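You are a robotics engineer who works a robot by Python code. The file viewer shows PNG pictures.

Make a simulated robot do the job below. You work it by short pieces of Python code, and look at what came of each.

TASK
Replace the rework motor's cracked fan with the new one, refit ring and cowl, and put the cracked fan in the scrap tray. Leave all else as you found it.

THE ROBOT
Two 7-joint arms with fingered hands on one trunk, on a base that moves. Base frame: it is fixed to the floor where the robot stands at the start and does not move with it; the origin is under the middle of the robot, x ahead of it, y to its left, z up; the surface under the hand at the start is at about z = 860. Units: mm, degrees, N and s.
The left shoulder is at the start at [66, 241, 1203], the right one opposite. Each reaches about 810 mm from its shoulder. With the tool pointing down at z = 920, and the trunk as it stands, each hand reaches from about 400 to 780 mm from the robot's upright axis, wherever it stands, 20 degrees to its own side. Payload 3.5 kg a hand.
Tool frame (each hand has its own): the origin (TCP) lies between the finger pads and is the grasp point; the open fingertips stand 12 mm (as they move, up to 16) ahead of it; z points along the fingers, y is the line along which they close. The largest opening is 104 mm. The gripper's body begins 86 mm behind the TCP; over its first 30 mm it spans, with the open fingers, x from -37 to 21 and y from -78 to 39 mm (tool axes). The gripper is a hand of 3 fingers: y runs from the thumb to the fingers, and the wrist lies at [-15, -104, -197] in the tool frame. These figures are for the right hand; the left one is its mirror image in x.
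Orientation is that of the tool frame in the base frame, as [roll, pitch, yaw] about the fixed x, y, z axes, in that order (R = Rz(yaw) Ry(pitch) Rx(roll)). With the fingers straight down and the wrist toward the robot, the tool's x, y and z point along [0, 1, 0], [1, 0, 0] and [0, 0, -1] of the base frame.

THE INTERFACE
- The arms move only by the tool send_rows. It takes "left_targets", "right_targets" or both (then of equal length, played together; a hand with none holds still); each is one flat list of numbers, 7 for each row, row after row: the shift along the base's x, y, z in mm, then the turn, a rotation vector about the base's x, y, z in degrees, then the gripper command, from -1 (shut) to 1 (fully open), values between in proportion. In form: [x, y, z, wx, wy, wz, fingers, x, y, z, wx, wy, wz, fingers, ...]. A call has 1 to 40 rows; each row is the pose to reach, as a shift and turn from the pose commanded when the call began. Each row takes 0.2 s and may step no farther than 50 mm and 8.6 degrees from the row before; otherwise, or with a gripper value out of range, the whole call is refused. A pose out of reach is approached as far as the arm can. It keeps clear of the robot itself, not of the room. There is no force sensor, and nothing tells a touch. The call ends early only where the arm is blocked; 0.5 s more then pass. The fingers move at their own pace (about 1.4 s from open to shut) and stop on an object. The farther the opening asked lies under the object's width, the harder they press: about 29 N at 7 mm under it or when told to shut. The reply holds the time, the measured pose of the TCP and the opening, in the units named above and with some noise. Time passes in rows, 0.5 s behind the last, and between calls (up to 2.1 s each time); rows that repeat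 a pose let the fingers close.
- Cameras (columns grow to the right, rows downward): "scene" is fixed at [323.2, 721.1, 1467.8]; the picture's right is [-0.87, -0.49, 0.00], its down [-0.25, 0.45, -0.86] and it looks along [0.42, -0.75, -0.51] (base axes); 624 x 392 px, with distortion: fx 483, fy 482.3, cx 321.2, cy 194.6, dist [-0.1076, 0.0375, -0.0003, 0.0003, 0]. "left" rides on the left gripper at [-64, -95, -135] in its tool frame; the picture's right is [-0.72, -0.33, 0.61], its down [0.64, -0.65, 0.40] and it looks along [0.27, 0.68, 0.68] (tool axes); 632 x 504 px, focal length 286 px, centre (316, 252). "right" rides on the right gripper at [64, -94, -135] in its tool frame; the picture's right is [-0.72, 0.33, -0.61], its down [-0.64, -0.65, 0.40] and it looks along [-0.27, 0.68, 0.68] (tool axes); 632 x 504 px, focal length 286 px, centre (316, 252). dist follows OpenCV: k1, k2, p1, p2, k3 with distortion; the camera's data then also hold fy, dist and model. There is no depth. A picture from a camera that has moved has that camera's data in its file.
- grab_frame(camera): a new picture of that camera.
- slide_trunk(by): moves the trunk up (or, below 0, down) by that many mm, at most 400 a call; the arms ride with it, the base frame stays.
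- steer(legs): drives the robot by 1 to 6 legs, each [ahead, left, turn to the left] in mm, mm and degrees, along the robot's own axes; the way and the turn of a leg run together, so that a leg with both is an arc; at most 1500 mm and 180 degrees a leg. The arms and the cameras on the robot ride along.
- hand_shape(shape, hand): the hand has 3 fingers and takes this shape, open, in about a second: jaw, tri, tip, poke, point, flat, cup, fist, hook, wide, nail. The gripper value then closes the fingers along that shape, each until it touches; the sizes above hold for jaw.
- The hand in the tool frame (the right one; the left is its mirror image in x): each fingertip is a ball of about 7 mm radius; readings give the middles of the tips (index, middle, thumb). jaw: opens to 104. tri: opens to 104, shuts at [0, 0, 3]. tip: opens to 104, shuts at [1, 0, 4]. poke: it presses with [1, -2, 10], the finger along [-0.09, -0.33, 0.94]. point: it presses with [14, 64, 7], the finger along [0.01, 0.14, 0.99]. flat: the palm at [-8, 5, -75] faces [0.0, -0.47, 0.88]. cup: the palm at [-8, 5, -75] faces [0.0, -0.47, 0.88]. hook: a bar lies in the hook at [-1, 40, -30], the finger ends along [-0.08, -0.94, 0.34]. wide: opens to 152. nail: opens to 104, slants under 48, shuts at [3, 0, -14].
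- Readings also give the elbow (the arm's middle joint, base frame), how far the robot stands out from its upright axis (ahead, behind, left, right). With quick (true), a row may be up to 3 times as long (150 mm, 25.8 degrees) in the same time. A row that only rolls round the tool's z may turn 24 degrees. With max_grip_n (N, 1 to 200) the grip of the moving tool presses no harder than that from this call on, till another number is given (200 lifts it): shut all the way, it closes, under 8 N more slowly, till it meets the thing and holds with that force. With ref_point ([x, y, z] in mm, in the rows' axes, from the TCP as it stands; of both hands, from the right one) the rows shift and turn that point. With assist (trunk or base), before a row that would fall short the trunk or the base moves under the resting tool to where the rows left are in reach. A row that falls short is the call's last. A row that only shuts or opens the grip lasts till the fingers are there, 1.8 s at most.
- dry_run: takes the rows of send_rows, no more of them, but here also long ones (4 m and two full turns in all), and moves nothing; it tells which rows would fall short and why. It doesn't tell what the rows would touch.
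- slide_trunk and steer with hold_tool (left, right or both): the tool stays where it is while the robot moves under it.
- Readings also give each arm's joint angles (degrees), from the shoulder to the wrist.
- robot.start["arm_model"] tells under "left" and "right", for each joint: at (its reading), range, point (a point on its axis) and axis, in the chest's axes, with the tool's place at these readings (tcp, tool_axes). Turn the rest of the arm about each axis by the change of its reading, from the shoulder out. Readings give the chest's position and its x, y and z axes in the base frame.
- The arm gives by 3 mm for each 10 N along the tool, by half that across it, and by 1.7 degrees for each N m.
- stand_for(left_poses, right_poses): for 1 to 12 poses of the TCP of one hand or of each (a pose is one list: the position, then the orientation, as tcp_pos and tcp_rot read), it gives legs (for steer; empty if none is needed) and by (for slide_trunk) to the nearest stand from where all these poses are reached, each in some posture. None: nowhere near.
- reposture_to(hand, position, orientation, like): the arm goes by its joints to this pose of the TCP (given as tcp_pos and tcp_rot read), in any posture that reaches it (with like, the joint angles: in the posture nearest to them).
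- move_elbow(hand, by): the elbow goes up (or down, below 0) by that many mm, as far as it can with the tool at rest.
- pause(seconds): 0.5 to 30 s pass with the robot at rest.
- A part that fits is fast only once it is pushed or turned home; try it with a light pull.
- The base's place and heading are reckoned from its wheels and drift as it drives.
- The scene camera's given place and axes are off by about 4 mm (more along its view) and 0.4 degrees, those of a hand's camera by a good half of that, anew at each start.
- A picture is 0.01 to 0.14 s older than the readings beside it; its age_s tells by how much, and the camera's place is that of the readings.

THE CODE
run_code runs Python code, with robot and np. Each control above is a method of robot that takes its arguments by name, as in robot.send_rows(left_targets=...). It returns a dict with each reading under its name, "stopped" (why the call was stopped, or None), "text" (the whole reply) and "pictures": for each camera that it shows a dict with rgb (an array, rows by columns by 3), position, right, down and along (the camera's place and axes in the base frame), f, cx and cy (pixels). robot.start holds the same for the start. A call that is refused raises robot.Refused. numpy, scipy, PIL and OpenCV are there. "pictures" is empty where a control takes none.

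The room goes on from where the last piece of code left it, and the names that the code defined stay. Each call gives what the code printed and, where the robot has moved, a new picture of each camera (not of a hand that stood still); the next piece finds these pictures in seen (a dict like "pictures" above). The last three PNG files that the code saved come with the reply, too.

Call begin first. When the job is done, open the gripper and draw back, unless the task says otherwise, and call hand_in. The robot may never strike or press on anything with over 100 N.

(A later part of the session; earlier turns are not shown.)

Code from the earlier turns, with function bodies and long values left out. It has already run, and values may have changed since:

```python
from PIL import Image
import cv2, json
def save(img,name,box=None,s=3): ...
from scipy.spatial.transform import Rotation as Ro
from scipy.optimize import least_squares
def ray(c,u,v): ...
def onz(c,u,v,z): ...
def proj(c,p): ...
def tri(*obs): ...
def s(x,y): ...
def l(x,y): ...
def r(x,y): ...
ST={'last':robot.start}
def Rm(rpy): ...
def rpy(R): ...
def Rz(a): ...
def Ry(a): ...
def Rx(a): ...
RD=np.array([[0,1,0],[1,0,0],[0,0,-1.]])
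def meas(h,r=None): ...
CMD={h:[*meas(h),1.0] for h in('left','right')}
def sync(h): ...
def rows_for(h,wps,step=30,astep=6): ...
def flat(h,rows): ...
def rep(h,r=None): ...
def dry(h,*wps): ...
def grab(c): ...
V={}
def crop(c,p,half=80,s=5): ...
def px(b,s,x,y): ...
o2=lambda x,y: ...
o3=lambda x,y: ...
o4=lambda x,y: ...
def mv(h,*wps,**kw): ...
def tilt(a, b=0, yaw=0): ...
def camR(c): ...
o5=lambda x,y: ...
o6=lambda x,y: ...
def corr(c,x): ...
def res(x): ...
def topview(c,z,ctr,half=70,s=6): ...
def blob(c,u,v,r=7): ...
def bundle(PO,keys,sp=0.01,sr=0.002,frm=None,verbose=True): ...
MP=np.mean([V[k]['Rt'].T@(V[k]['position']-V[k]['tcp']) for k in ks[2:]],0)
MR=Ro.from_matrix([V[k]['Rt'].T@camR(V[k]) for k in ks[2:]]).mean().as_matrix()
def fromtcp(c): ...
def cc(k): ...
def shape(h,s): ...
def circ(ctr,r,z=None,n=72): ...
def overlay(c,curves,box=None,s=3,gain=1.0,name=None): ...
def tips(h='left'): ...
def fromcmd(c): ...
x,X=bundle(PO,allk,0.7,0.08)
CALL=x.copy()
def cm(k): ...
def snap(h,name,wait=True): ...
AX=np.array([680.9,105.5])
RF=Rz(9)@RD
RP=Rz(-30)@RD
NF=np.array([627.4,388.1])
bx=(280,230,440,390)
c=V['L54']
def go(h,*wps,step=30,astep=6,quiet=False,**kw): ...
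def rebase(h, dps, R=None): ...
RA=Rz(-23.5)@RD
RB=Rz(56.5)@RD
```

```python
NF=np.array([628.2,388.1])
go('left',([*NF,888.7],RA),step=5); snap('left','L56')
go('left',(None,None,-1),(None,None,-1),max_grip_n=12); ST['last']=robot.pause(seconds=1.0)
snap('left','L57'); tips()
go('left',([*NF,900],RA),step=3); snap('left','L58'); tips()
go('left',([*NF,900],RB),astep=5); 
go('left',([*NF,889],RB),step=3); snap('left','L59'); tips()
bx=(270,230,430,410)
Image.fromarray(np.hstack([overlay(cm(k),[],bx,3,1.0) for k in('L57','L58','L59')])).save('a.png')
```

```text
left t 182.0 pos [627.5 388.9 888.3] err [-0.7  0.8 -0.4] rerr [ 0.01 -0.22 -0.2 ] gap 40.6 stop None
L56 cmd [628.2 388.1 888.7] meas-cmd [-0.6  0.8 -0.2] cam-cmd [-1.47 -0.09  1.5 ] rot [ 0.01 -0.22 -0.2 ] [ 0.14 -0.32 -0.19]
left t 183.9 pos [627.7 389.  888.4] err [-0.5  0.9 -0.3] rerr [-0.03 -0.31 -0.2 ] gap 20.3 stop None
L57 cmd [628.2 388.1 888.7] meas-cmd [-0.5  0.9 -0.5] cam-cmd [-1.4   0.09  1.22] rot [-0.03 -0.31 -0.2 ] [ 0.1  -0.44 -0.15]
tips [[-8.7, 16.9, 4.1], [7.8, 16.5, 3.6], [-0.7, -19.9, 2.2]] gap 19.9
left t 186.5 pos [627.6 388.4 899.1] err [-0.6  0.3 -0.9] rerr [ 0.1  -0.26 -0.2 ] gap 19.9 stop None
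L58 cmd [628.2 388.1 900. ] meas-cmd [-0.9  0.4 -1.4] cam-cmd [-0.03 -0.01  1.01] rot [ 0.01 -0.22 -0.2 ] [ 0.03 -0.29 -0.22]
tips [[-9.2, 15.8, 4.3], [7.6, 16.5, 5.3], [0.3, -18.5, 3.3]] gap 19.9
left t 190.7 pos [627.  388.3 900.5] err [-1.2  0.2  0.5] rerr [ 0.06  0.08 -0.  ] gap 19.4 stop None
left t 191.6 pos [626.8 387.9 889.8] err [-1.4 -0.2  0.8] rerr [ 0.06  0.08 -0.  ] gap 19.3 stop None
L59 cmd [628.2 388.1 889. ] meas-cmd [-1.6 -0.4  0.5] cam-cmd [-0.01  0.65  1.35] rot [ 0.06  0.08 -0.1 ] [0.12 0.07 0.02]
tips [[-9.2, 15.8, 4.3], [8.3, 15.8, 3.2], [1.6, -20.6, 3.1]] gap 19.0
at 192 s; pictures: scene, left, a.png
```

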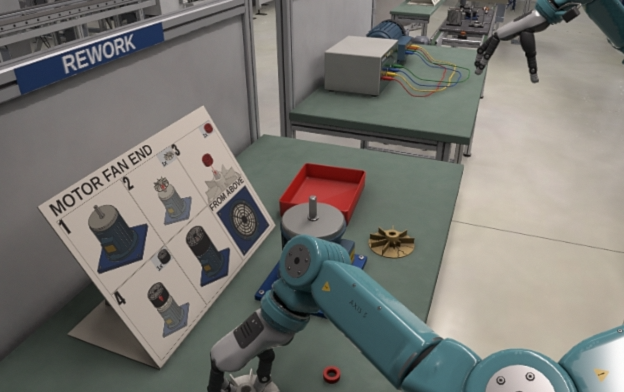

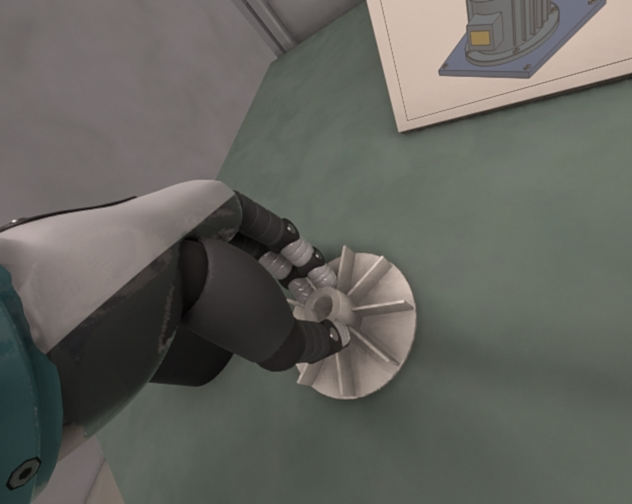

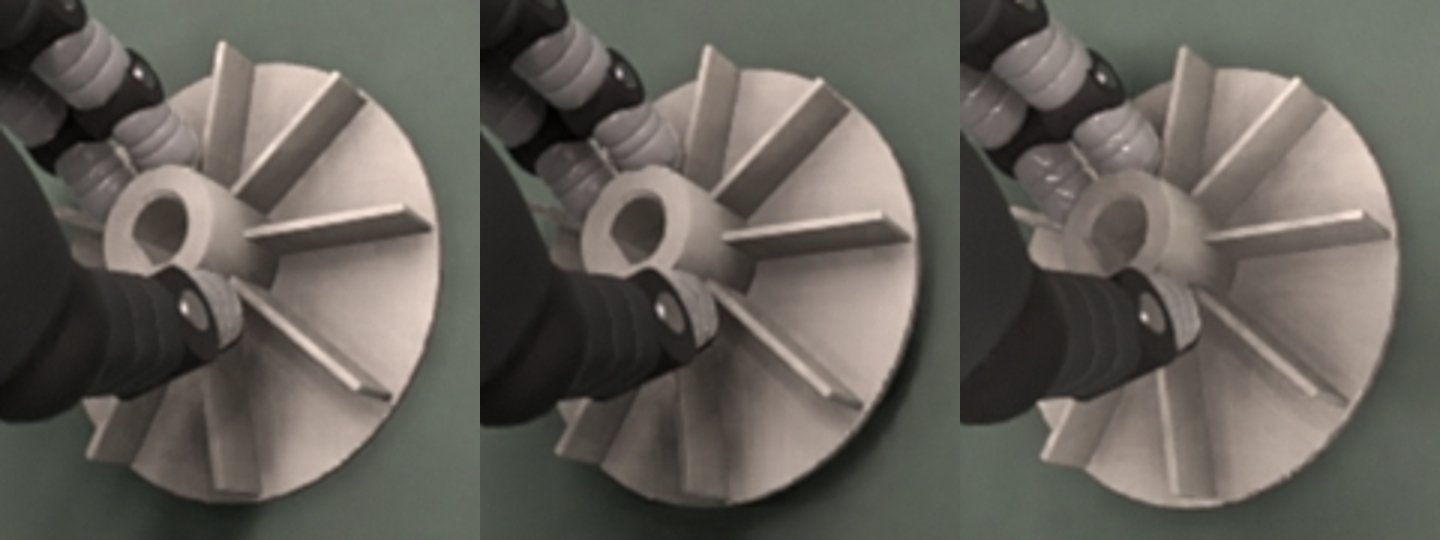

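```python
go('left',(None,None,-0.2),(None,None,-0.2)); tips()
go('left',([*NF,920],RB),step=6); snap('left','L60')
go('left',([*NF,920],Rz(15)@RD),astep=6); snap('left','L61')
go('left',([*NF,920],RA),astep=6); snap('left','L62')
go('left',([*NF,903],RA),step=6); snap('left','L63')
bx=(290,230,450,410)
Image.fromarray(np.vstack([np.hstack([overlay(cm(k),[],bx,4,1.0) for k in ks]) for ks in(('L60','L61'),('L62','L63'))])).save('a.png')
```

```text
left t 193.7 pos [627.4 388.1 888.6] err [-0.8  0.  -0.4] rerr [ 0.03  0.22 -0.1 ] gap 40.8 stop None
tips [[-9.4, 28.5, 3.9], [7.8, 27.1, 3.6], [0.6, -28.6, 3.7]] gap 40.8
left t 195.4 pos [626.9 387.8 920.8] err [-1.3 -0.3  0.8] rerr [ 0.03  0.22 -0.1 ] gap 40.8 stop None
L60 cmd [628.2 388.1 920. ] meas-cmd [-1.4 -0.1  0.6] cam-cmd [0.34 0.22 1.1 ] rot [ 0.03  0.22 -0.1 ] [-0.06  0.21  0.02]
left t 197.8 pos [629.3 387.6 920.5] err [ 1.1 -0.5  0.5] rerr [ 0.03 -0.1  -0.  ] gap 40.8 stop None
L61 cmd [628.2 388.1 920. ] meas-cmd [ 0.9 -0.5  0.5] cam-cmd [ 1.12 -0.22  0.33] rot [ 0.12 -0.07 -0.1 ] [ 0.12 -0.03 -0.07]
left t 200.1 pos [628.8 387.5 920. ] err [ 0.6 -0.6  0. ] rerr [ 0.33 -0.25 -0.3 ] gap 40.8 stop None
L62 cmd [628.2 388.1 920. ] meas-cmd [ 0.6 -0.6  0. ] cam-cmd [ 0.7  -0.69  1.64] rot [ 0.33 -0.25 -0.2 ] [ 0.32 -0.26 -0.2 ]
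left t 201.5 pos [629.1 388.9 903.4] err [0.9 0.8 0.4] rerr [ 0.28 -0.12 -0.1 ] gap 40.8 stop None
L63 cmd [628.2 388.1 903. ] meas-cmd [0.9 0.7 0.7] cam-cmd [-0.34  0.58 -0.71] rot [ 0.33 -0.25 -0.2 ] [ 0.35 -0.18 -0.1 ]
at 202 s; pictures: scene, left, a.png
```

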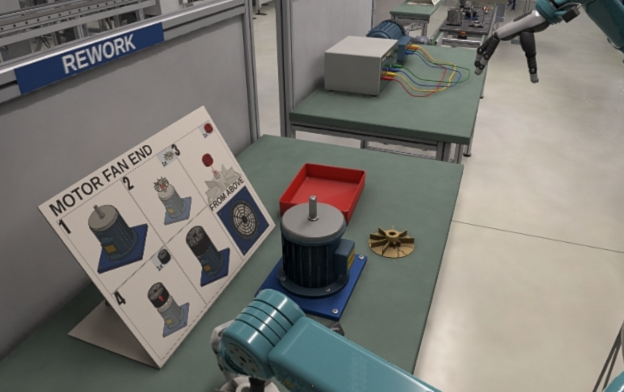

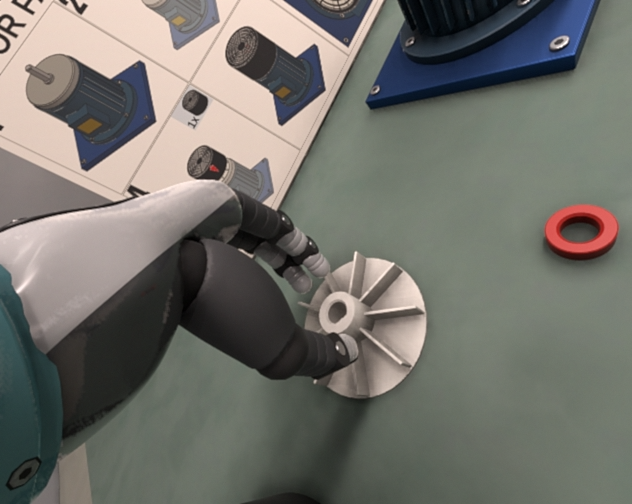

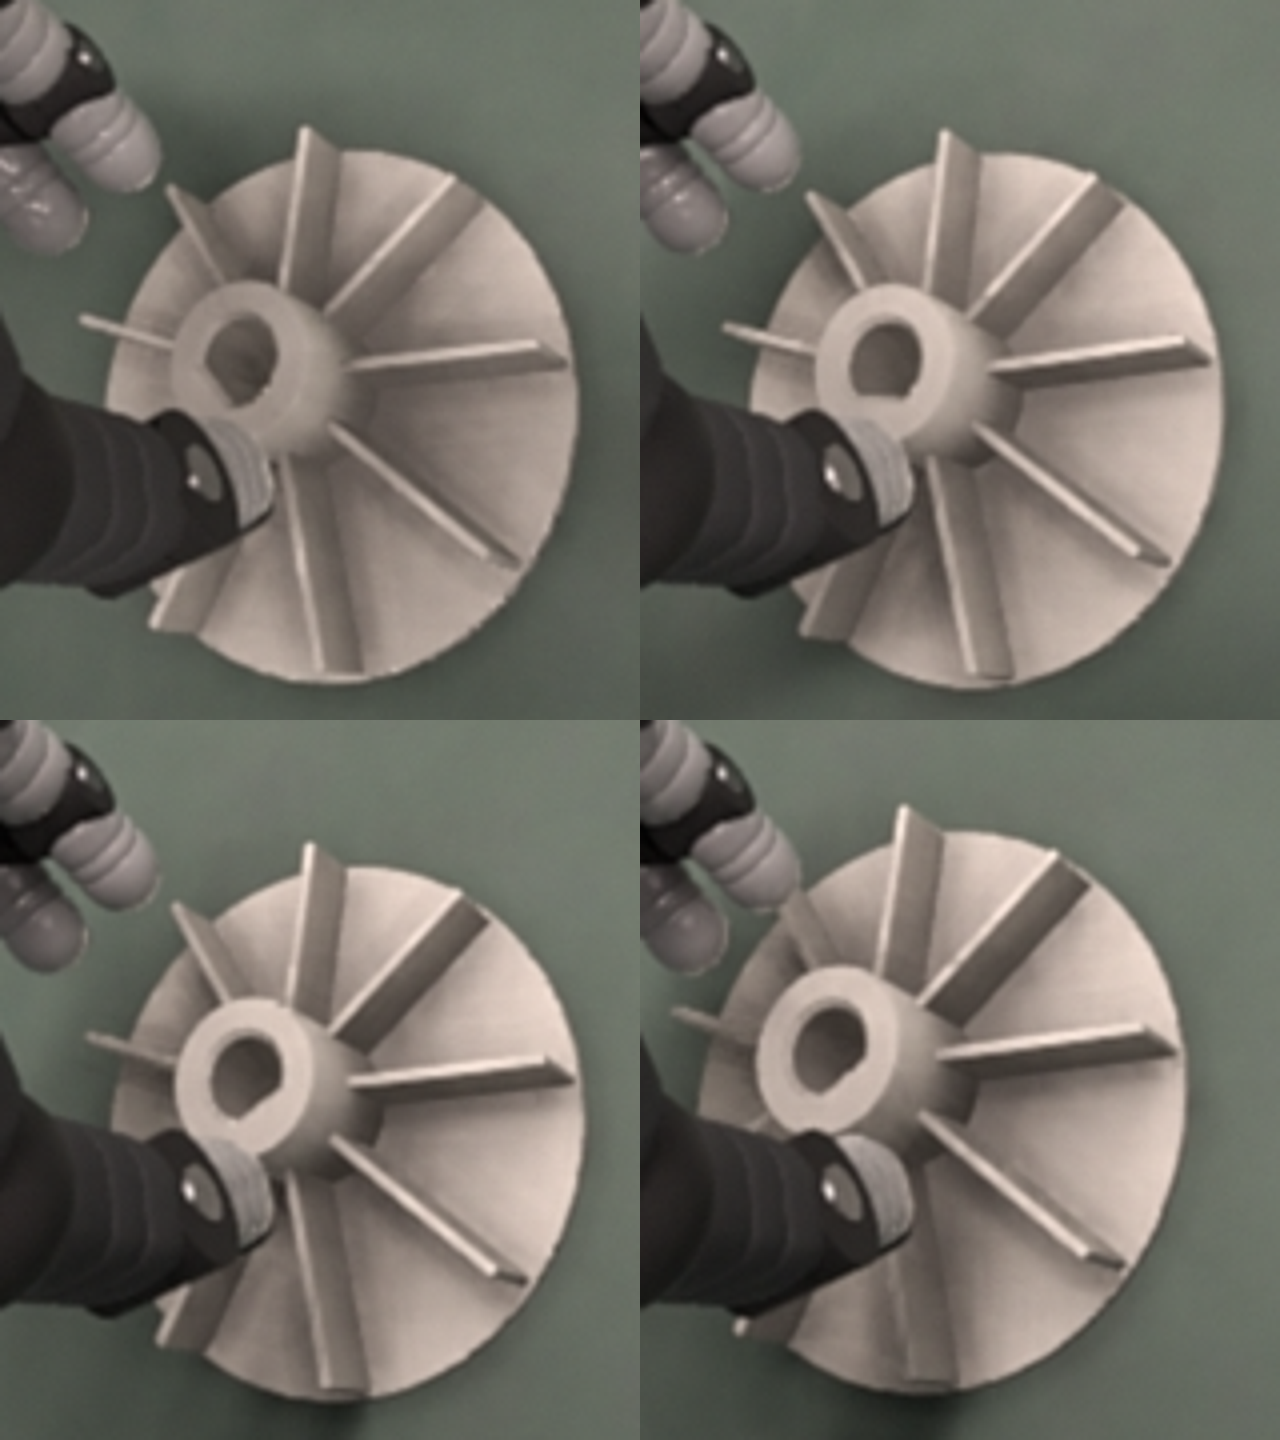

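```python
go('left',([*NF,888.5],RA),step=5); snap('left','L64')
go('left',(None,None,-1),(None,None,-1),max_grip_n=15); ST['last']=robot.pause(seconds=1.0)
snap('left','L65'); tips()
go('left',([*NF,905],RA),step=3); snap('left','L66'); tips()
go('left',([*NF,1095],RD),([*AX,1095],RF),step=20,astep=4); snap('left','L67'); tips(); snap('scene','S67',False)
bx=(270,230,430,410)
Image.fromarray(np.vstack([np.hstack([overlay(cm(k),[],bx,4,1.0) for k in ks]) for ks in(('L43','L65'),('L66','L67'))])).save('a.png')
```

```text
left t 203.0 pos [628.4 388.7 888.3] err [ 0.2  0.6 -0.2] rerr [ 0.27 -0.12 -0.2 ] gap 40.8 stop None
L64 cmd [628.2 388.1 888.5] meas-cmd [ 0.2  0.2 -0.3] cam-cmd [ 0.37 -0.15  0.12] rot [ 0.27 -0.12 -0.3 ] [ 0.4  -0.18 -0.12]
left t 205.1 pos [627.2 387.9 889.3] err [-1.  -0.2  0.8] rerr [ 0.19 -0.3  -0.2 ] gap 20.3 stop None
L65 cmd [628.2 388.1 888.5] meas-cmd [-1.1 -0.2  0.7] cam-cmd [-0.64 -1.53  1.75] rot [ 0.2 -0.3 -0.1] [ 0.26 -0.38 -0.2 ]
tips [[-9.1, 17.1, 4.1], [7.6, 18.3, 3.5], [0.4, -19.1, 2.1]] gap 20.5
left t 208.1 pos [626.6 388.4 904.1] err [-1.6  0.3 -0.9] rerr [ 0.23 -0.21 -0.2 ] gap 21.7 stop None
L66 cmd [628.2 388.1 905. ] meas-cmd [-1.5  0.4 -0.9] cam-cmd [-1.43 -0.41  0.36] rot [ 0.33 -0.25 -0.1 ] [ 0.34 -0.22 -0.13]
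tips [[-9.1, 17.1, 4.1], [9.6, 17.5, 3.2], [0.4, -19.1, 2.1]] gap 21.7
left t 214.1 pos [ 678.2  108.2 1095.3] err [-2.7  2.7  0.3] rerr [ 0.26 -0.36 -0.1 ] gap 18.9 stop None
L67 cmd [ 680.9  105.5 1095. ] meas-cmd [-2.6  2.7 -0.2] cam-cmd [-0.37  0.66  1.29] rot [ 0.28 -0.46 -0.1 ] [ 0.36 -0.33 -0.13]
tips [[-8.9, 17.0, 4.5], [9.6, 17.8, 4.3], [-1.2, -19.8, 2.5]] gap 19.3
at 215 s; pictures: scene, left, a.png
```

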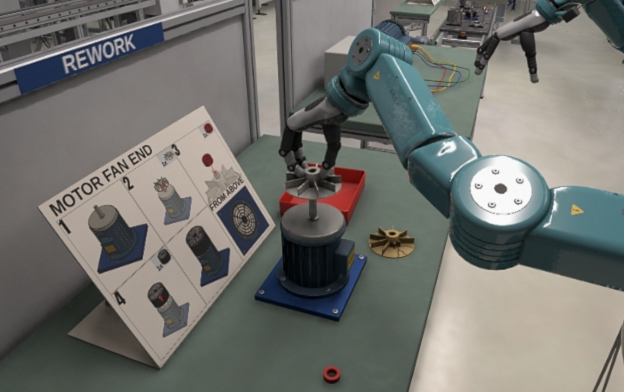

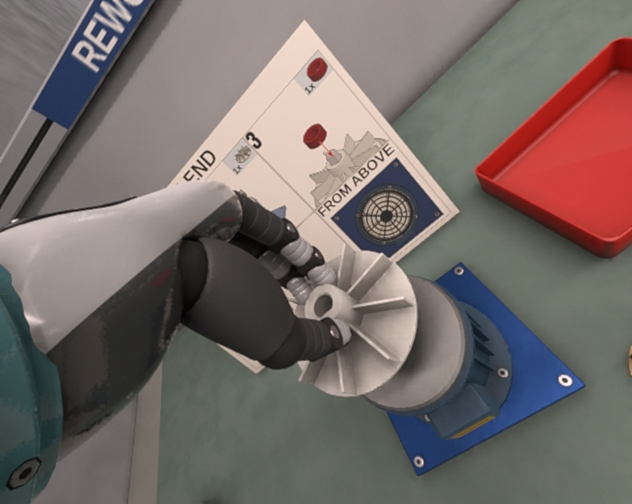

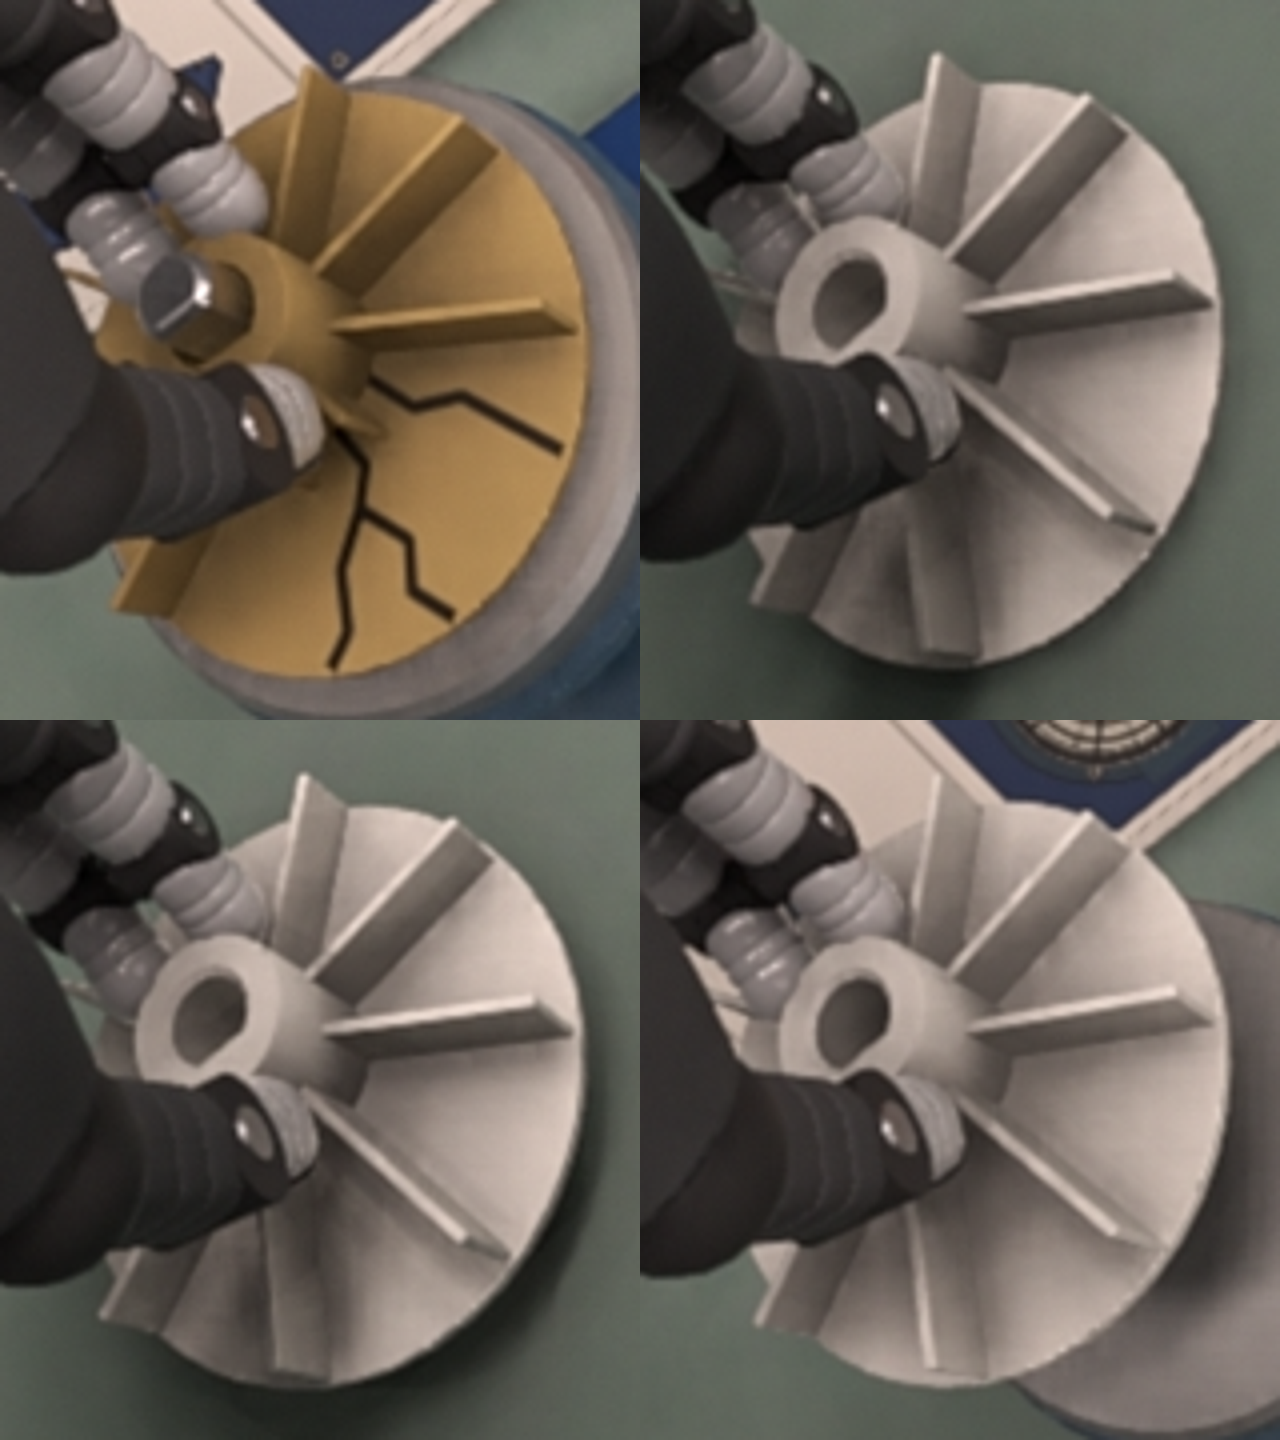

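```python
from scipy.ndimage import map_coordinates, gaussian_filter
CT=corr({'position':MP,'right':MR[:,0],'down':MR[:,1],'along':MR[:,2],'f':285.7,'cx':316.,'cy':252.},CALL)  # camera in tool frame
# fan frame: origin hub top, z up, x toward blade opposite the flat
F0=np.array([[0,1,0],[1,0,0],[0,0,-1.]])
def fanT(x): return Ro.from_rotvec(x[3:6],degrees=True).as_matrix()@F0, x[:3]
DIM=dict(rh=13.6,rb=47.2,zb=-10.4,rd=48.5,zd=-24.2)
def fanpts(dim,blades,rim,hub):
    o=[]
    for k in blades:
        a=np.radians(40*k); d=np.array([np.cos(a),np.sin(a),0])
        for r in np.linspace(19,44,9): o.append((d*r+[0,0,dim['zb']],d,'ridge'))
    for a in np.radians(rim): o.append((np.array([dim['rd']*np.cos(a),dim['rd']*np.sin(a),dim['zd']]),np.array([-np.sin(a),np.cos(a),0]),'edge'))
    for a in np.radians(hub): o.append((np.array([dim['rh']*np.cos(a),dim['rh']*np.sin(a),0]),np.array([-np.sin(a),np.cos(a),0]),'edge'))
    return o
def search(img,uv,n,kind,w):
    ts=np.arange(-w-1,w+1.01,0.1); tt=np.array([-n[1],n[0]])
    prof=np.mean([np.stack([map_coordinates(img[...,ch],[uv[1]+ts*n[1]+s*tt[1],uv[0]+ts*n[0]+s*tt[0]],order=3,prefilter=False) for ch in range(3)],1) for s in(-1,0,1)],0)
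    if kind=='ridge':
        g=prof.sum(1); sc=2*g[10:-10]-g[:-20]-g[20:]
    else:
        sc=np.linalg.norm(prof[15:-5]-prof[5:-15],axis=1)
    i=np.argmax(sc); return ts[10:-10][i],sc[i]
def fitfan(c,x0,blades,rim,hub,dim=DIM,cam=CT,ws=(2.5,1.5,1.0),show=None):
    img=c['rgb'].astype(float); x=np.array(x0,float); M=fanpts(dim,blades,rim,hub)
    Pm=np.array([m[0] for m in M]); Tm=np.array([m[1] for m in M])
    for w in ws:
        R,t=fanT(x); uv=proj(cam,Pm@R.T+t); d=proj(cam,(Pm+Tm*.5)@R.T+t)-uv; d/=np.linalg.norm(d,axis=1)[:,None]; N=np.stack([d[:,1],-d[:,0]],1)
        S_=np.array([search(img,uv[i],N[i],M[i][2],w) for i in range(len(M))]); Q=uv+N*S_[:,:1]; ok=S_[:,1]>6
        def res(x):
            R,t=fanT(x); return (((proj(cam,Pm@R.T+t)-Q)*N).sum(1))[ok]
        f=least_squares(res,x,loss='cauchy',f_scale=.3); x=f.x
    R,t=fanT(x); bot=t+R@[0,0,-27.3]
    print('x',x,'bottom',bot,'med',np.median(np.abs(f.fun)),'n',ok.sum())
    if show is not None:
        cc_=dict(cam); cc_['rgb']=c['rgb']; show.append(overlay(cc_,[Pm@R.T+t],(270,230,430,410),4))
    return x
def pnp(pts,b,o,s=4):
    Pm=np.array([[DIM['rb']*np.cos(np.radians(40*k)),DIM['rb']*np.sin(np.radians(40*k)),DIM['zb']] if k!='h' else [0,0,0] for k in pts]); Q=np.array([px(b,s,x-o[0],y-o[1]) for x,y in pts.values()])
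    def res(x):
        R,t=fanT(x); return (proj(CT,Pm@R.T+t)-Q).ravel()
    f=least_squares(res,np.zeros(6)); print('pnp',f.x,np.abs(f.fun).max()); return f.x
x67=pnp({-1:(937,777),-2:(1088,816),-3:(1173,990),-4:(1116,1232),-5:(931,1366),-6:(757,1322),'h':(852,1013)},(270,230),(640,720))
x43=pnp({-1:(305,68),-2:(461,118),-3:(540,301),-6:(116,606),'h':(212,311)},(270,230),(0,0))
sh=[]
rim=np.r_[-52:-78:-4,-86:-116:-4,-126:-156:-4,-166:-196:-4,-206:-236:-4]; hub=np.r_[-40:-130:-8,30:110:8]
x67=fitfan(V['L67'],x67,[-1,-2,-3,-4,-5],rim,hub,show=sh)
x65=fitfan(V['L65'],x67,[-1,-2,-3,-4,-5],rim,hub,show=sh)
x43=fitfan(V['L43'],x43,[-1,-2,-3],rim,np.r_[-40:-130:-8],show=sh)
x46=fitfan(V['L46'],x43,[-1,-2,-3],rim,hub,show=sh)
Image.fromarray(np.vstack([np.hstack(sh[:2]),np.hstack(sh[2:])])).save('a.png')
```

```text
pnp [ 0.07  1.17 -0.47  0.79  0.26 -1.68] 2.052463587267198
pnp [ 1.49  0.35  1.92 -0.46  0.87  0.54] 1.0181913574699593
x [-0.01  0.87 -0.66  0.28 -0.59 -0.96] bottom [-0.29  0.74 26.64] med 0.2006261710858342 n 106
x [ 0.52  1.22 -0.87  0.6   0.31 -0.82] bottom [ 0.66  0.93 26.43] med 0.20886279724366774 n 103
x [ 1.78  0.27  2.53 -0.81  0.5   0.8 ] bottom [ 2.02  0.66 29.82] med 0.1919018099438633 n 78
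x [ 1.5   0.07  1.28 -0.82 -0.81  0.78] bottom [ 1.11  0.46 28.57] med 0.3023091620280923 n 85
at 215 s; pictures: a.png
```

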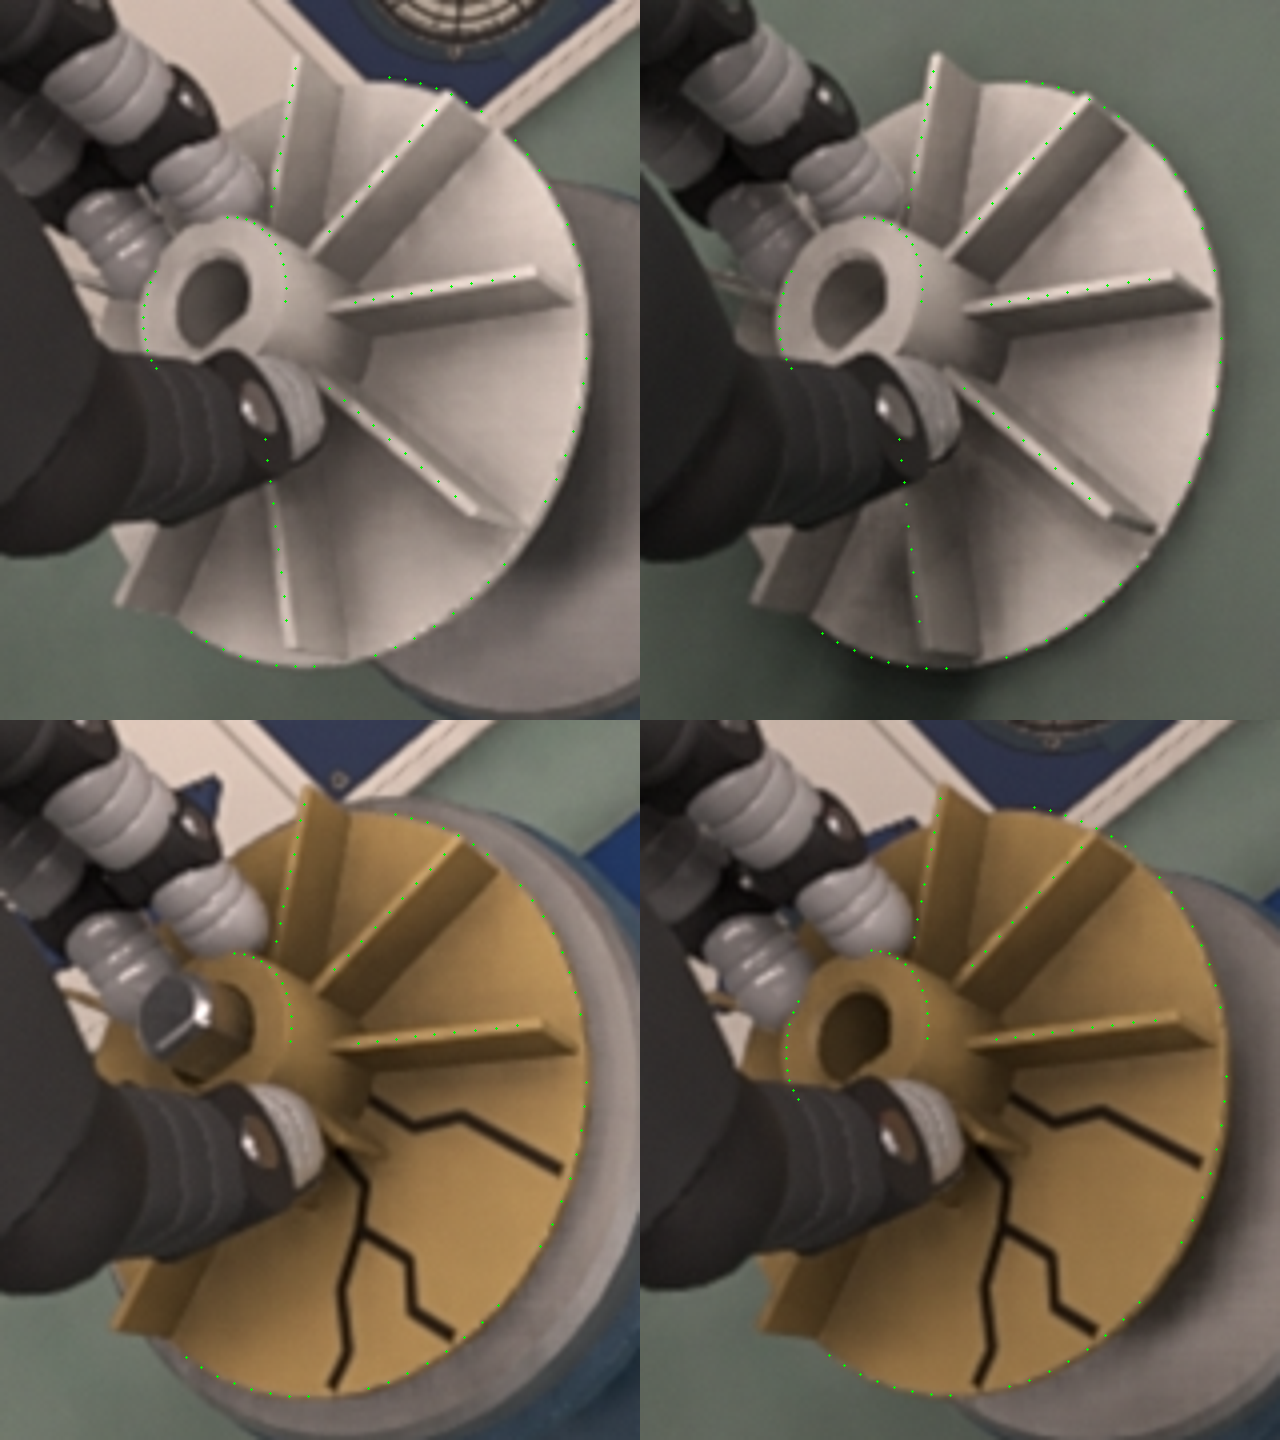

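```python
BP=np.array([[1005.5,18.5,1119],[854.8,-4.4,852.9],[938.3,439.7,1123.5],[791.8,416,854.3]])+[-8,0,8]
bc=BP.mean(0); bn=np.linalg.svd(BP-bc)[2][2]
def make_ref(c,polys):
    g=cv2.cvtColor(c['rgb'],cv2.COLOR_RGB2GRAY); m=np.zeros_like(g)
    for p in polys: cv2.fillPoly(m,[np.array(p,np.int32)],255)
    pts=cv2.goodFeaturesToTrack(g,80,0.03,6,mask=m)[:,0]
    X3=[]
    for u,v in pts:
        o,d=ray(c,u,v); X3.append(o+d*((bc-o)@bn)/(d@bn))
    pts=list(pts)
    for n in('nr','nl','fr','f1'):
        u,v=proj(c,X[n])[0]
        if 10<u<622 and 10<v<494:
            for _ in range(4): pts.append([u,v]); X3.append(X[n])
    return dict(c=c,g=g,pts=np.array(pts,np.float32),X=np.array(X3))
def locate(ref,c,verbose=True):
    g=cv2.cvtColor(c['rgb'],cv2.COLOR_RGB2GRAY)
    g=np.clip(g*(np.median(ref['g'][:200,200:450])/np.median(g[:200,200:450])),0,255).astype(np.uint8)
    p0=proj(c,ref['X']).astype(np.float32)
    p1,st,er=cv2.calcOpticalFlowPyrLK(ref['g'],g,ref['pts'].reshape(-1,1,2),p0.reshape(-1,1,2).copy(),winSize=(13,13),maxLevel=1,flags=cv2.OPTFLOW_USE_INITIAL_FLOW,criteria=(3,50,0.003))
    ok=st[:,0]==1; p1=p1[:,0]
    def cam(x):
        cc_=dict(c); dR=Ro.from_rotvec(x[3:],degrees=True).as_matrix()
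        cc_['position']=c['cmd']+x[:3]+dR@(c['position']-c['cmd']); cc_['right'],cc_['down'],cc_['along']=(dR@camR(c)).T; return cc_
    def res(x): return np.r_[((proj(cam(x),ref['X'][ok])-p1[ok])/0.2).ravel(),x[:3]/2,x[3:]/.4]
    f=least_squares(res,np.zeros(6),loss='soft_l1'); x=f.x
    if verbose: print('true-cmd',x,'med px',np.median(np.abs(f.fun[:-6]))*.2,ok.sum())
    return c['cmd']+x[:3],Ro.from_rotvec(x[3:],degrees=True).as_matrix()@c['Rc'],cam(x)
REF=make_ref(cm('L51'),[[(295,5),(445,205),(400,245),(335,235),(255,170),(190,150)]])
for k in('L52','L47','L46','L48','L43','L67'): print(k,end=' '); locate(REF,cm(k))
RF2=Rz(7.6)@RD
go('left',([680.9,105.0,1076],RF2),step=5); snap('left','L68'); snap('scene','S68',False)
pt,Rt,cam=locate(REF,cm('L68'))
x68=fitfan(V['L68'],x67,[-1,-2,-3,-4,-5],rim,hub)
def fanworld(x,pt,Rt):
    R,t=fanT(x); Rw=Rt@R; top=pt+Rt@t; bot=top+Rw@[0,0,-27.3]
    print('fan top',top,'bottom',bot,'off',bot[:2]-AX,'rpy',rpy(Rw)); return bot,Rw
fanworld(x68,pt,Rt)
p_,R_,_=locate(REF,cm('L46')); fanworld(x46,p_,R_)
Image.fromarray(np.hstack([overlay(V[k],[],(270,150,360,260),6,1.4) for k in('S46','S68')])).save('b.png')
```

```text
L52 true-cmd [-1.05 -0.49 -0.57  0.02  0.07  0.01] med px 0.05960623080133587 96
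L47 true-cmd [ 0.15 -1.74  0.9   0.03 -0.09  0.1 ] med px 0.03417064311094009 96
L46 true-cmd [ 0.22 -0.79  0.59  0.03 -0.08  0.11] med px 0.038578339232088865 96
L48 true-cmd [-0.04 -0.62  0.88  0.07 -0.15  0.12] med px 0.05498440396129922 96
L43 true-cmd [ 0.65 -1.16  0.38  0.06  0.07  0.12] med px 0.1341849601411269 96
L67 true-cmd [-2.41  0.86  1.58  0.49 -0.67 -0.11] med px 0.0542044219930915 96
left t 215.8 pos [ 679.7  106.3 1075.7] err [-1.2  1.3 -0.3] rerr [0.1  0.01 0.2 ] gap 19.7 stop None
L68 cmd [ 680.9  105.  1076. ] meas-cmd [-1.1  1.4 -0.1] cam-cmd [-0.08  1.52  0.59] rot [0.1  0.01 0.2 ] [0.22 0.08 0.11]
true-cmd [-1.51  0.39  1.33  0.34 -0.22  0.11] med px 0.0456922057606306 96
x [-0.03  0.67 -1.02  0.52 -0.51 -0.61] bottom [-0.27  0.42 26.27] med 0.2907569728721994 n 105
fan top [ 680.05  105.45 1078.35] bottom [ 679.95  105.34 1051.05] off [-0.95 -0.16] rpy [-0.2   0.25  8.32]
true-cmd [ 0.22 -0.79  0.59  0.03 -0.08  0.11] med px 0.038578339232088865 96
fan top [ 680.96  106.2  1068.32] bottom [ 681.44  105.89 1041.03] off [0.54 0.39] rpy [-0.79 -0.91  8.34]
at 216 s; pictures: scene, left, b.png
```

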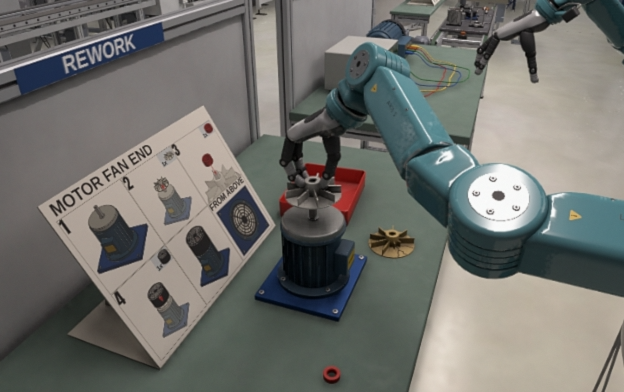

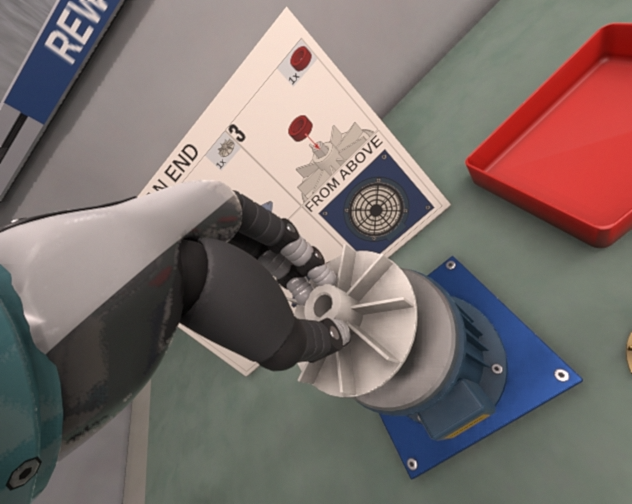

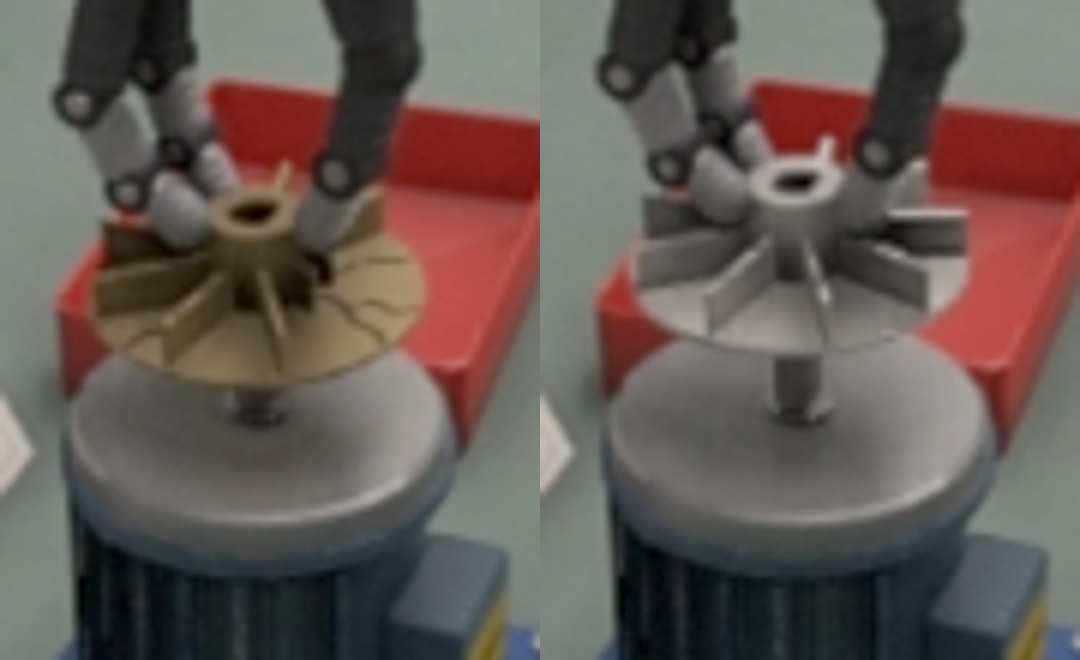

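```python
xf=x68.copy(); cur=np.array([682.0,105.2])
def stepfan(z,name):
    global xf
    go('left',([*cur,z],RF2),step=1.5,quiet=True); snap('left',name)
    pt,Rt,cam=locate(REF,cm(name)); xf=fitfan(V[name],xf,[-1,-2,-3,-4,-5],rim,hub)
    bot,Rw=fanworld(xf,pt,Rt); return pt,bot
pt,bot=stepfan(1072,'L69')
cur=cur+np.clip((AX+[0.1,0.1]-bot[:2])*0.7,-1,1); print(cur)
for z in (1069,1066,1063):
    pt,bot=stepfan(z,'L70_%d'%z)
    if pt[2]-z>3.2 or xf[2]<-2.5: print('resistance'); break
```

```text
L69 cmd [ 682.   105.2 1072. ] meas-cmd [-1.6 -0.3  0.8] cam-cmd [-0.55 -0.11  0.71] rot [0.1  0.01 0.2 ] [0.2  0.06 0.04]
true-cmd [-0.75 -0.19  1.34  0.34 -0.23  0.1 ] med px 0.04134411824394135 96
x [ 0.01  0.72 -0.9   0.58 -0.43 -0.71] bottom [-0.2   0.45 26.39] med 0.2656069042365023 n 105
fan top [ 681.96  105.11 1074.24] bottom [ 681.82  105.03 1046.95] off [ 0.92 -0.47] rpy [-0.12  0.3   8.42]
[681.42 105.6 ]
L70_1069 cmd [ 681.42  105.6  1069.  ] meas-cmd [-1.42  1.4   0.2 ] cam-cmd [-1.12  1.61  1.15] rot [0.1  0.01 0.2 ] [ 0.25 -0.01  0.13]
true-cmd [-1.73  0.08  1.23  0.35 -0.26  0.11] med px 0.04340313423294617 96
x [ 0.78  0.73 -0.45  0.47 -0.58  0.81] bottom [ 0.51  0.5  26.84] med 0.2910050128301633 n 105
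fan top [ 680.31  106.55 1070.69] bottom [ 680.25  106.41 1043.39] off [-0.65  0.91] rpy [-0.27  0.16  6.91]
L70_1066 cmd [ 681.42  105.6  1066.  ] meas-cmd [-1.72  0.9   0.8 ] cam-cmd [ 0.22 -0.15 -0.05] rot [0.1  0.01 0.2 ] [0.18 0.01 0.06]
true-cmd [-1.24 -0.47  0.94  0.35 -0.24  0.1 ] med px 0.052392807031878874 96
x [ 0.19  0.47 -0.71 -0.   -0.44 -0.23] bottom [-0.02  0.47 26.59] med 0.29134936481661833 n 104
fan top [ 680.62  105.36 1067.65] bottom [ 680.77  105.32 1040.35] off [-0.13 -0.18] rpy [-0.13 -0.29  7.94]
L70_1063 cmd [ 681.42  105.6  1063.  ] meas-cmd [-1.02 -0.2  -0.9 ] cam-cmd [0.09 0.28 0.2 ] rot [0.1  0.01 0.2 ] [ 0.19 -0.01  0.19]
true-cmd [-1.1  -0.38  0.48  0.35 -0.23  0.1 ] med px 0.056061802468548194 96
x [ 0.06  0.37 -0.88  0.03 -0.6  -0.36] bottom [-0.23  0.36 26.42] med 0.22555524570306737 n 105
fan top [ 680.68  105.31 1064.36] bottom [ 680.81  105.2  1037.06] off [-0.09 -0.3 ] rpy [-0.28 -0.25  8.06]
at 222 s; pictures: scene, left
```

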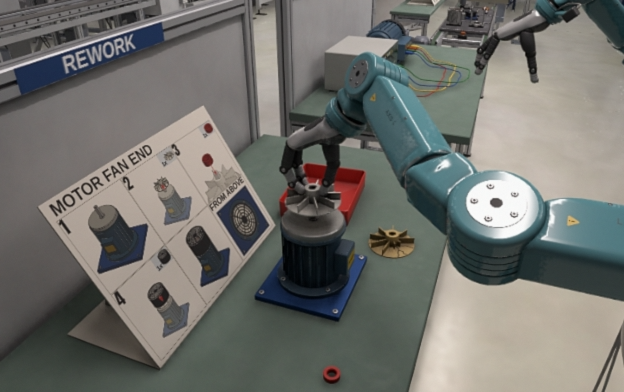

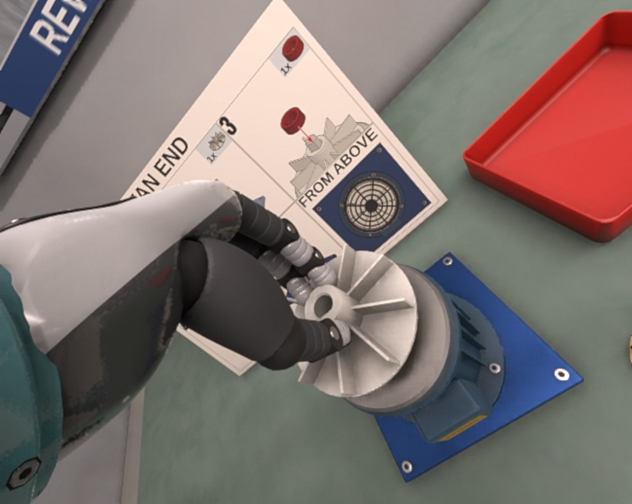

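```python
for z in (1054,1045,1039,1035,1032):
    pt,bot=stepfan(z,'L70_%d'%z)
    if pt[2]-z>4.5 or xf[2]<-3: print('resistance'); break
tips()
bx=(270,230,430,410)
Image.fromarray(np.hstack([overlay(cm(k),[],bx,4,1.0) for k in('L43','L70_%d'%z)])).save('a.png')
```

```text
L70_1054 cmd [ 681.42  105.6  1054.  ] meas-cmd [-0.72  0.5   0.1 ] cam-cmd [-1.52  0.29 -0.14] rot [0.1  0.01 0.2 ] [0.19 0.07 0.06]
true-cmd [-1.09 -0.12  1.03  0.37 -0.2   0.11] med px 0.07557380855742224 96
x [ 0.26  0.11 -0.89 -1.26 -2.48  2.31] bottom [-0.93  0.69 26.38] med 0.26341941490800497 n 105
fan top [ 680.4   105.74 1055.92] bottom [ 681.23  104.82 1028.65] off [ 0.33 -0.68] rpy [-2.1  -1.54  5.42]
L70_1045 cmd [ 681.42  105.6  1045.  ] meas-cmd [-0.62  0.2   0.9 ] cam-cmd [-0.3  -0.43  0.35] rot [0.1  0.01 0.2 ] [0.19 0.08 0.12]
true-cmd [-0.71 -0.27  1.35  0.38 -0.15  0.13] med px 0.11600185826480924 96
x [ 0.12  0.12 -0.82 -1.28 -2.16  2.04] bottom [-0.92  0.71 26.45] med 0.2566924487010763 n 104
fan top [ 680.81  105.45 1047.17] bottom [ 681.61  104.68 1019.89] off [ 0.71 -0.82] rpy [-1.77 -1.51  5.7 ]
L70_1039 cmd [ 681.42  105.6  1039.  ] meas-cmd [-0.92  0.1   0.1 ] cam-cmd [-0.3  -0.23 -0.22] rot [0.1  0.01 0.2 ] [ 0.18 -0.02  0.13]
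true-cmd [-0.57 -0.54  0.66  0.39 -0.12  0.11] med px 0.13017487392212956 96
x [-0.05  0.34 -1.1  -0.76 -0.86 -0.6 ] bottom [-0.46  0.71 26.2 ] med 0.24486872725037429 n 104
fan top [ 681.2   105.05 1040.76] bottom [ 681.67  104.88 1013.47] off [ 0.77 -0.62] rpy [-0.5  -0.93  8.31]
L70_1035 cmd [ 681.42  105.6  1035.  ] meas-cmd [-0.72  1.   -0.3 ] cam-cmd [0.47 0.51 0.05] rot [0.1  0.01 0.2 ] [0.26 0.   0.18]
true-cmd [-0.35 -0.31  0.46  0.36 -0.11  0.11] med px 0.14043982537543798 96
x [ 0.58  0.61 -0.43 -0.38 -1.3  -0.24] bottom [-0.04  0.8  26.86] med 0.21263437682222208 n 103
fan top [ 681.61  105.94 1035.89] bottom [ 681.92  105.52 1008.6 ] off [1.02 0.02] rpy [-0.96 -0.54  7.95]
L70_1032 cmd [ 681.42  105.6  1032.  ] meas-cmd [-0.62  0.9  -0.2 ] cam-cmd [-0.12  0.15  0.68] rot [0.1  0.01 0.2 ] [0.21 0.02 0.07]
true-cmd [-0.41 -0.38  0.6   0.37 -0.1   0.11] med px 0.1661544811591824 96
x [ 0.7   0.72 -0.3  -0.51 -1.53 -0.08] bottom [-0.03  0.96 26.99] med 0.19096860781982364 n 101
fan top [ 681.64  106.01 1032.91] bottom [ 682.02  105.49 1005.61] off [ 1.12 -0.01] rpy [-1.18 -0.66  7.79]
tips [[-8.9, 16.2, 4.0], [8.4, 15.4, 3.6], [-0.6, -19.8, 3.0]] gap 21.4
at 230 s; pictures: scene, left, a.png
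```

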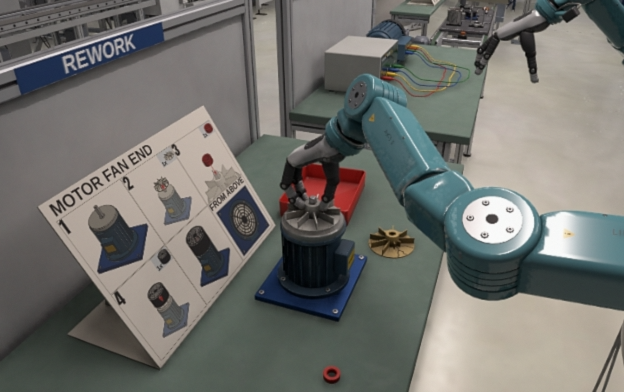

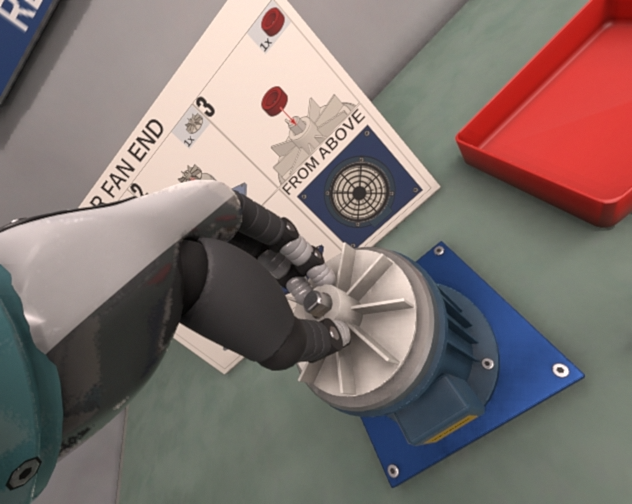

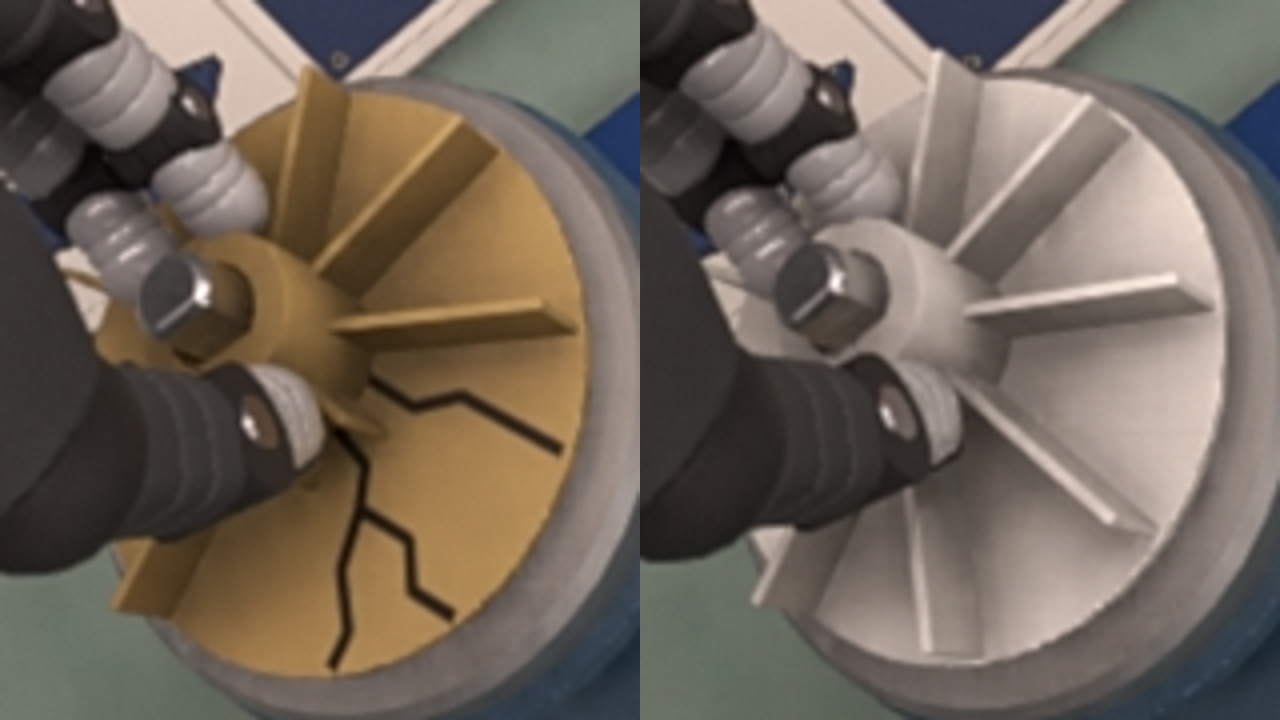

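```python
for z in (1030,1028,1026):
    pt,bot=stepfan(z,'L70_%d'%z); tips()
    if pt[2]-z>5.5 or xf[2]<-4: print('resistance'); break
Image.fromarray(np.hstack([overlay(cm(k),[],bx,4,1.0) for k in('L70_1032','L70_%d'%z)])).save('a.png')
```

```text
L70_1030 cmd [ 681.42  105.6  1030.  ] meas-cmd [-0.62 -1.2   1.8 ] cam-cmd [-0.68 -0.    1.1 ] rot [ 0.01 -0.1   0.2 ] [ 0.21 -0.14  0.11]
true-cmd [-0.61 -0.79  2.    0.35 -0.26  0.07] med px 0.1461023588980126 96
x [ 0.96  1.09 -0.33 -0.26 -0.78 -0.25] bottom [ 0.59  1.22 26.97] med 0.2018735441866497 n 100
fan top [ 681.76  105.9  1032.34] bottom [ 682.06  105.71 1005.05] off [1.16 0.21] rpy [-0.47 -0.57  7.92]
tips [[-7.2, 15.5, 4.3], [8.4, 15.4, 3.6], [0.2, -18.8, 3.0]] gap 20.8
L70_1028 cmd [ 681.42  105.6  1028.  ] meas-cmd [-0.62 -1.3   3.6 ] cam-cmd [-0.34 -0.65  4.05] rot [ 0.14 -0.28 -0.  ] [ 0.2  -0.24  0.09]
true-cmd [-0.54 -0.88  3.9   0.38 -0.4   0.08] med px 0.15214868239007728 96
x [ 1.08  1.05 -0.45 -0.08 -0.87 -0.31] bottom [ 0.67  1.09 26.85] med 0.21422502797295745 n 99
fan top [ 681.78  105.93 1032.36] bottom [ 682.06  105.71 1005.07] off [1.16 0.21] rpy [-0.55 -0.52  7.99]
tips [[-7.2, 15.5, 4.3], [8.4, 15.4, 3.6], [0.2, -18.8, 3.0]] gap 20.8
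L70_1026 cmd [ 681.42  105.6  1026.  ] meas-cmd [-0.42 -1.3   5.4 ] cam-cmd [-0.28 -0.65  5.94] rot [ 0.15 -0.38 -0.  ] [ 0.2  -0.3   0.09]
true-cmd [-0.4  -0.94  5.66  0.4  -0.47  0.09] med px 0.15392438963345967 96
x [ 1.01  0.91 -0.85 -0.05 -0.7  -0.2 ] bottom [ 0.68  0.93 26.45] med 0.2036071543289384 n 103
fan top [ 681.78  105.77 1032.53] bottom [ 682.07  105.63 1005.23] off [1.17 0.13] rpy [-0.36 -0.56  7.89]
tips [[-7.2, 15.5, 4.3], [8.4, 15.4, 3.6], [0.2, -18.8, 3.0]] gap 20.9
resistance
at 234 s; pictures: scene, a.png
```

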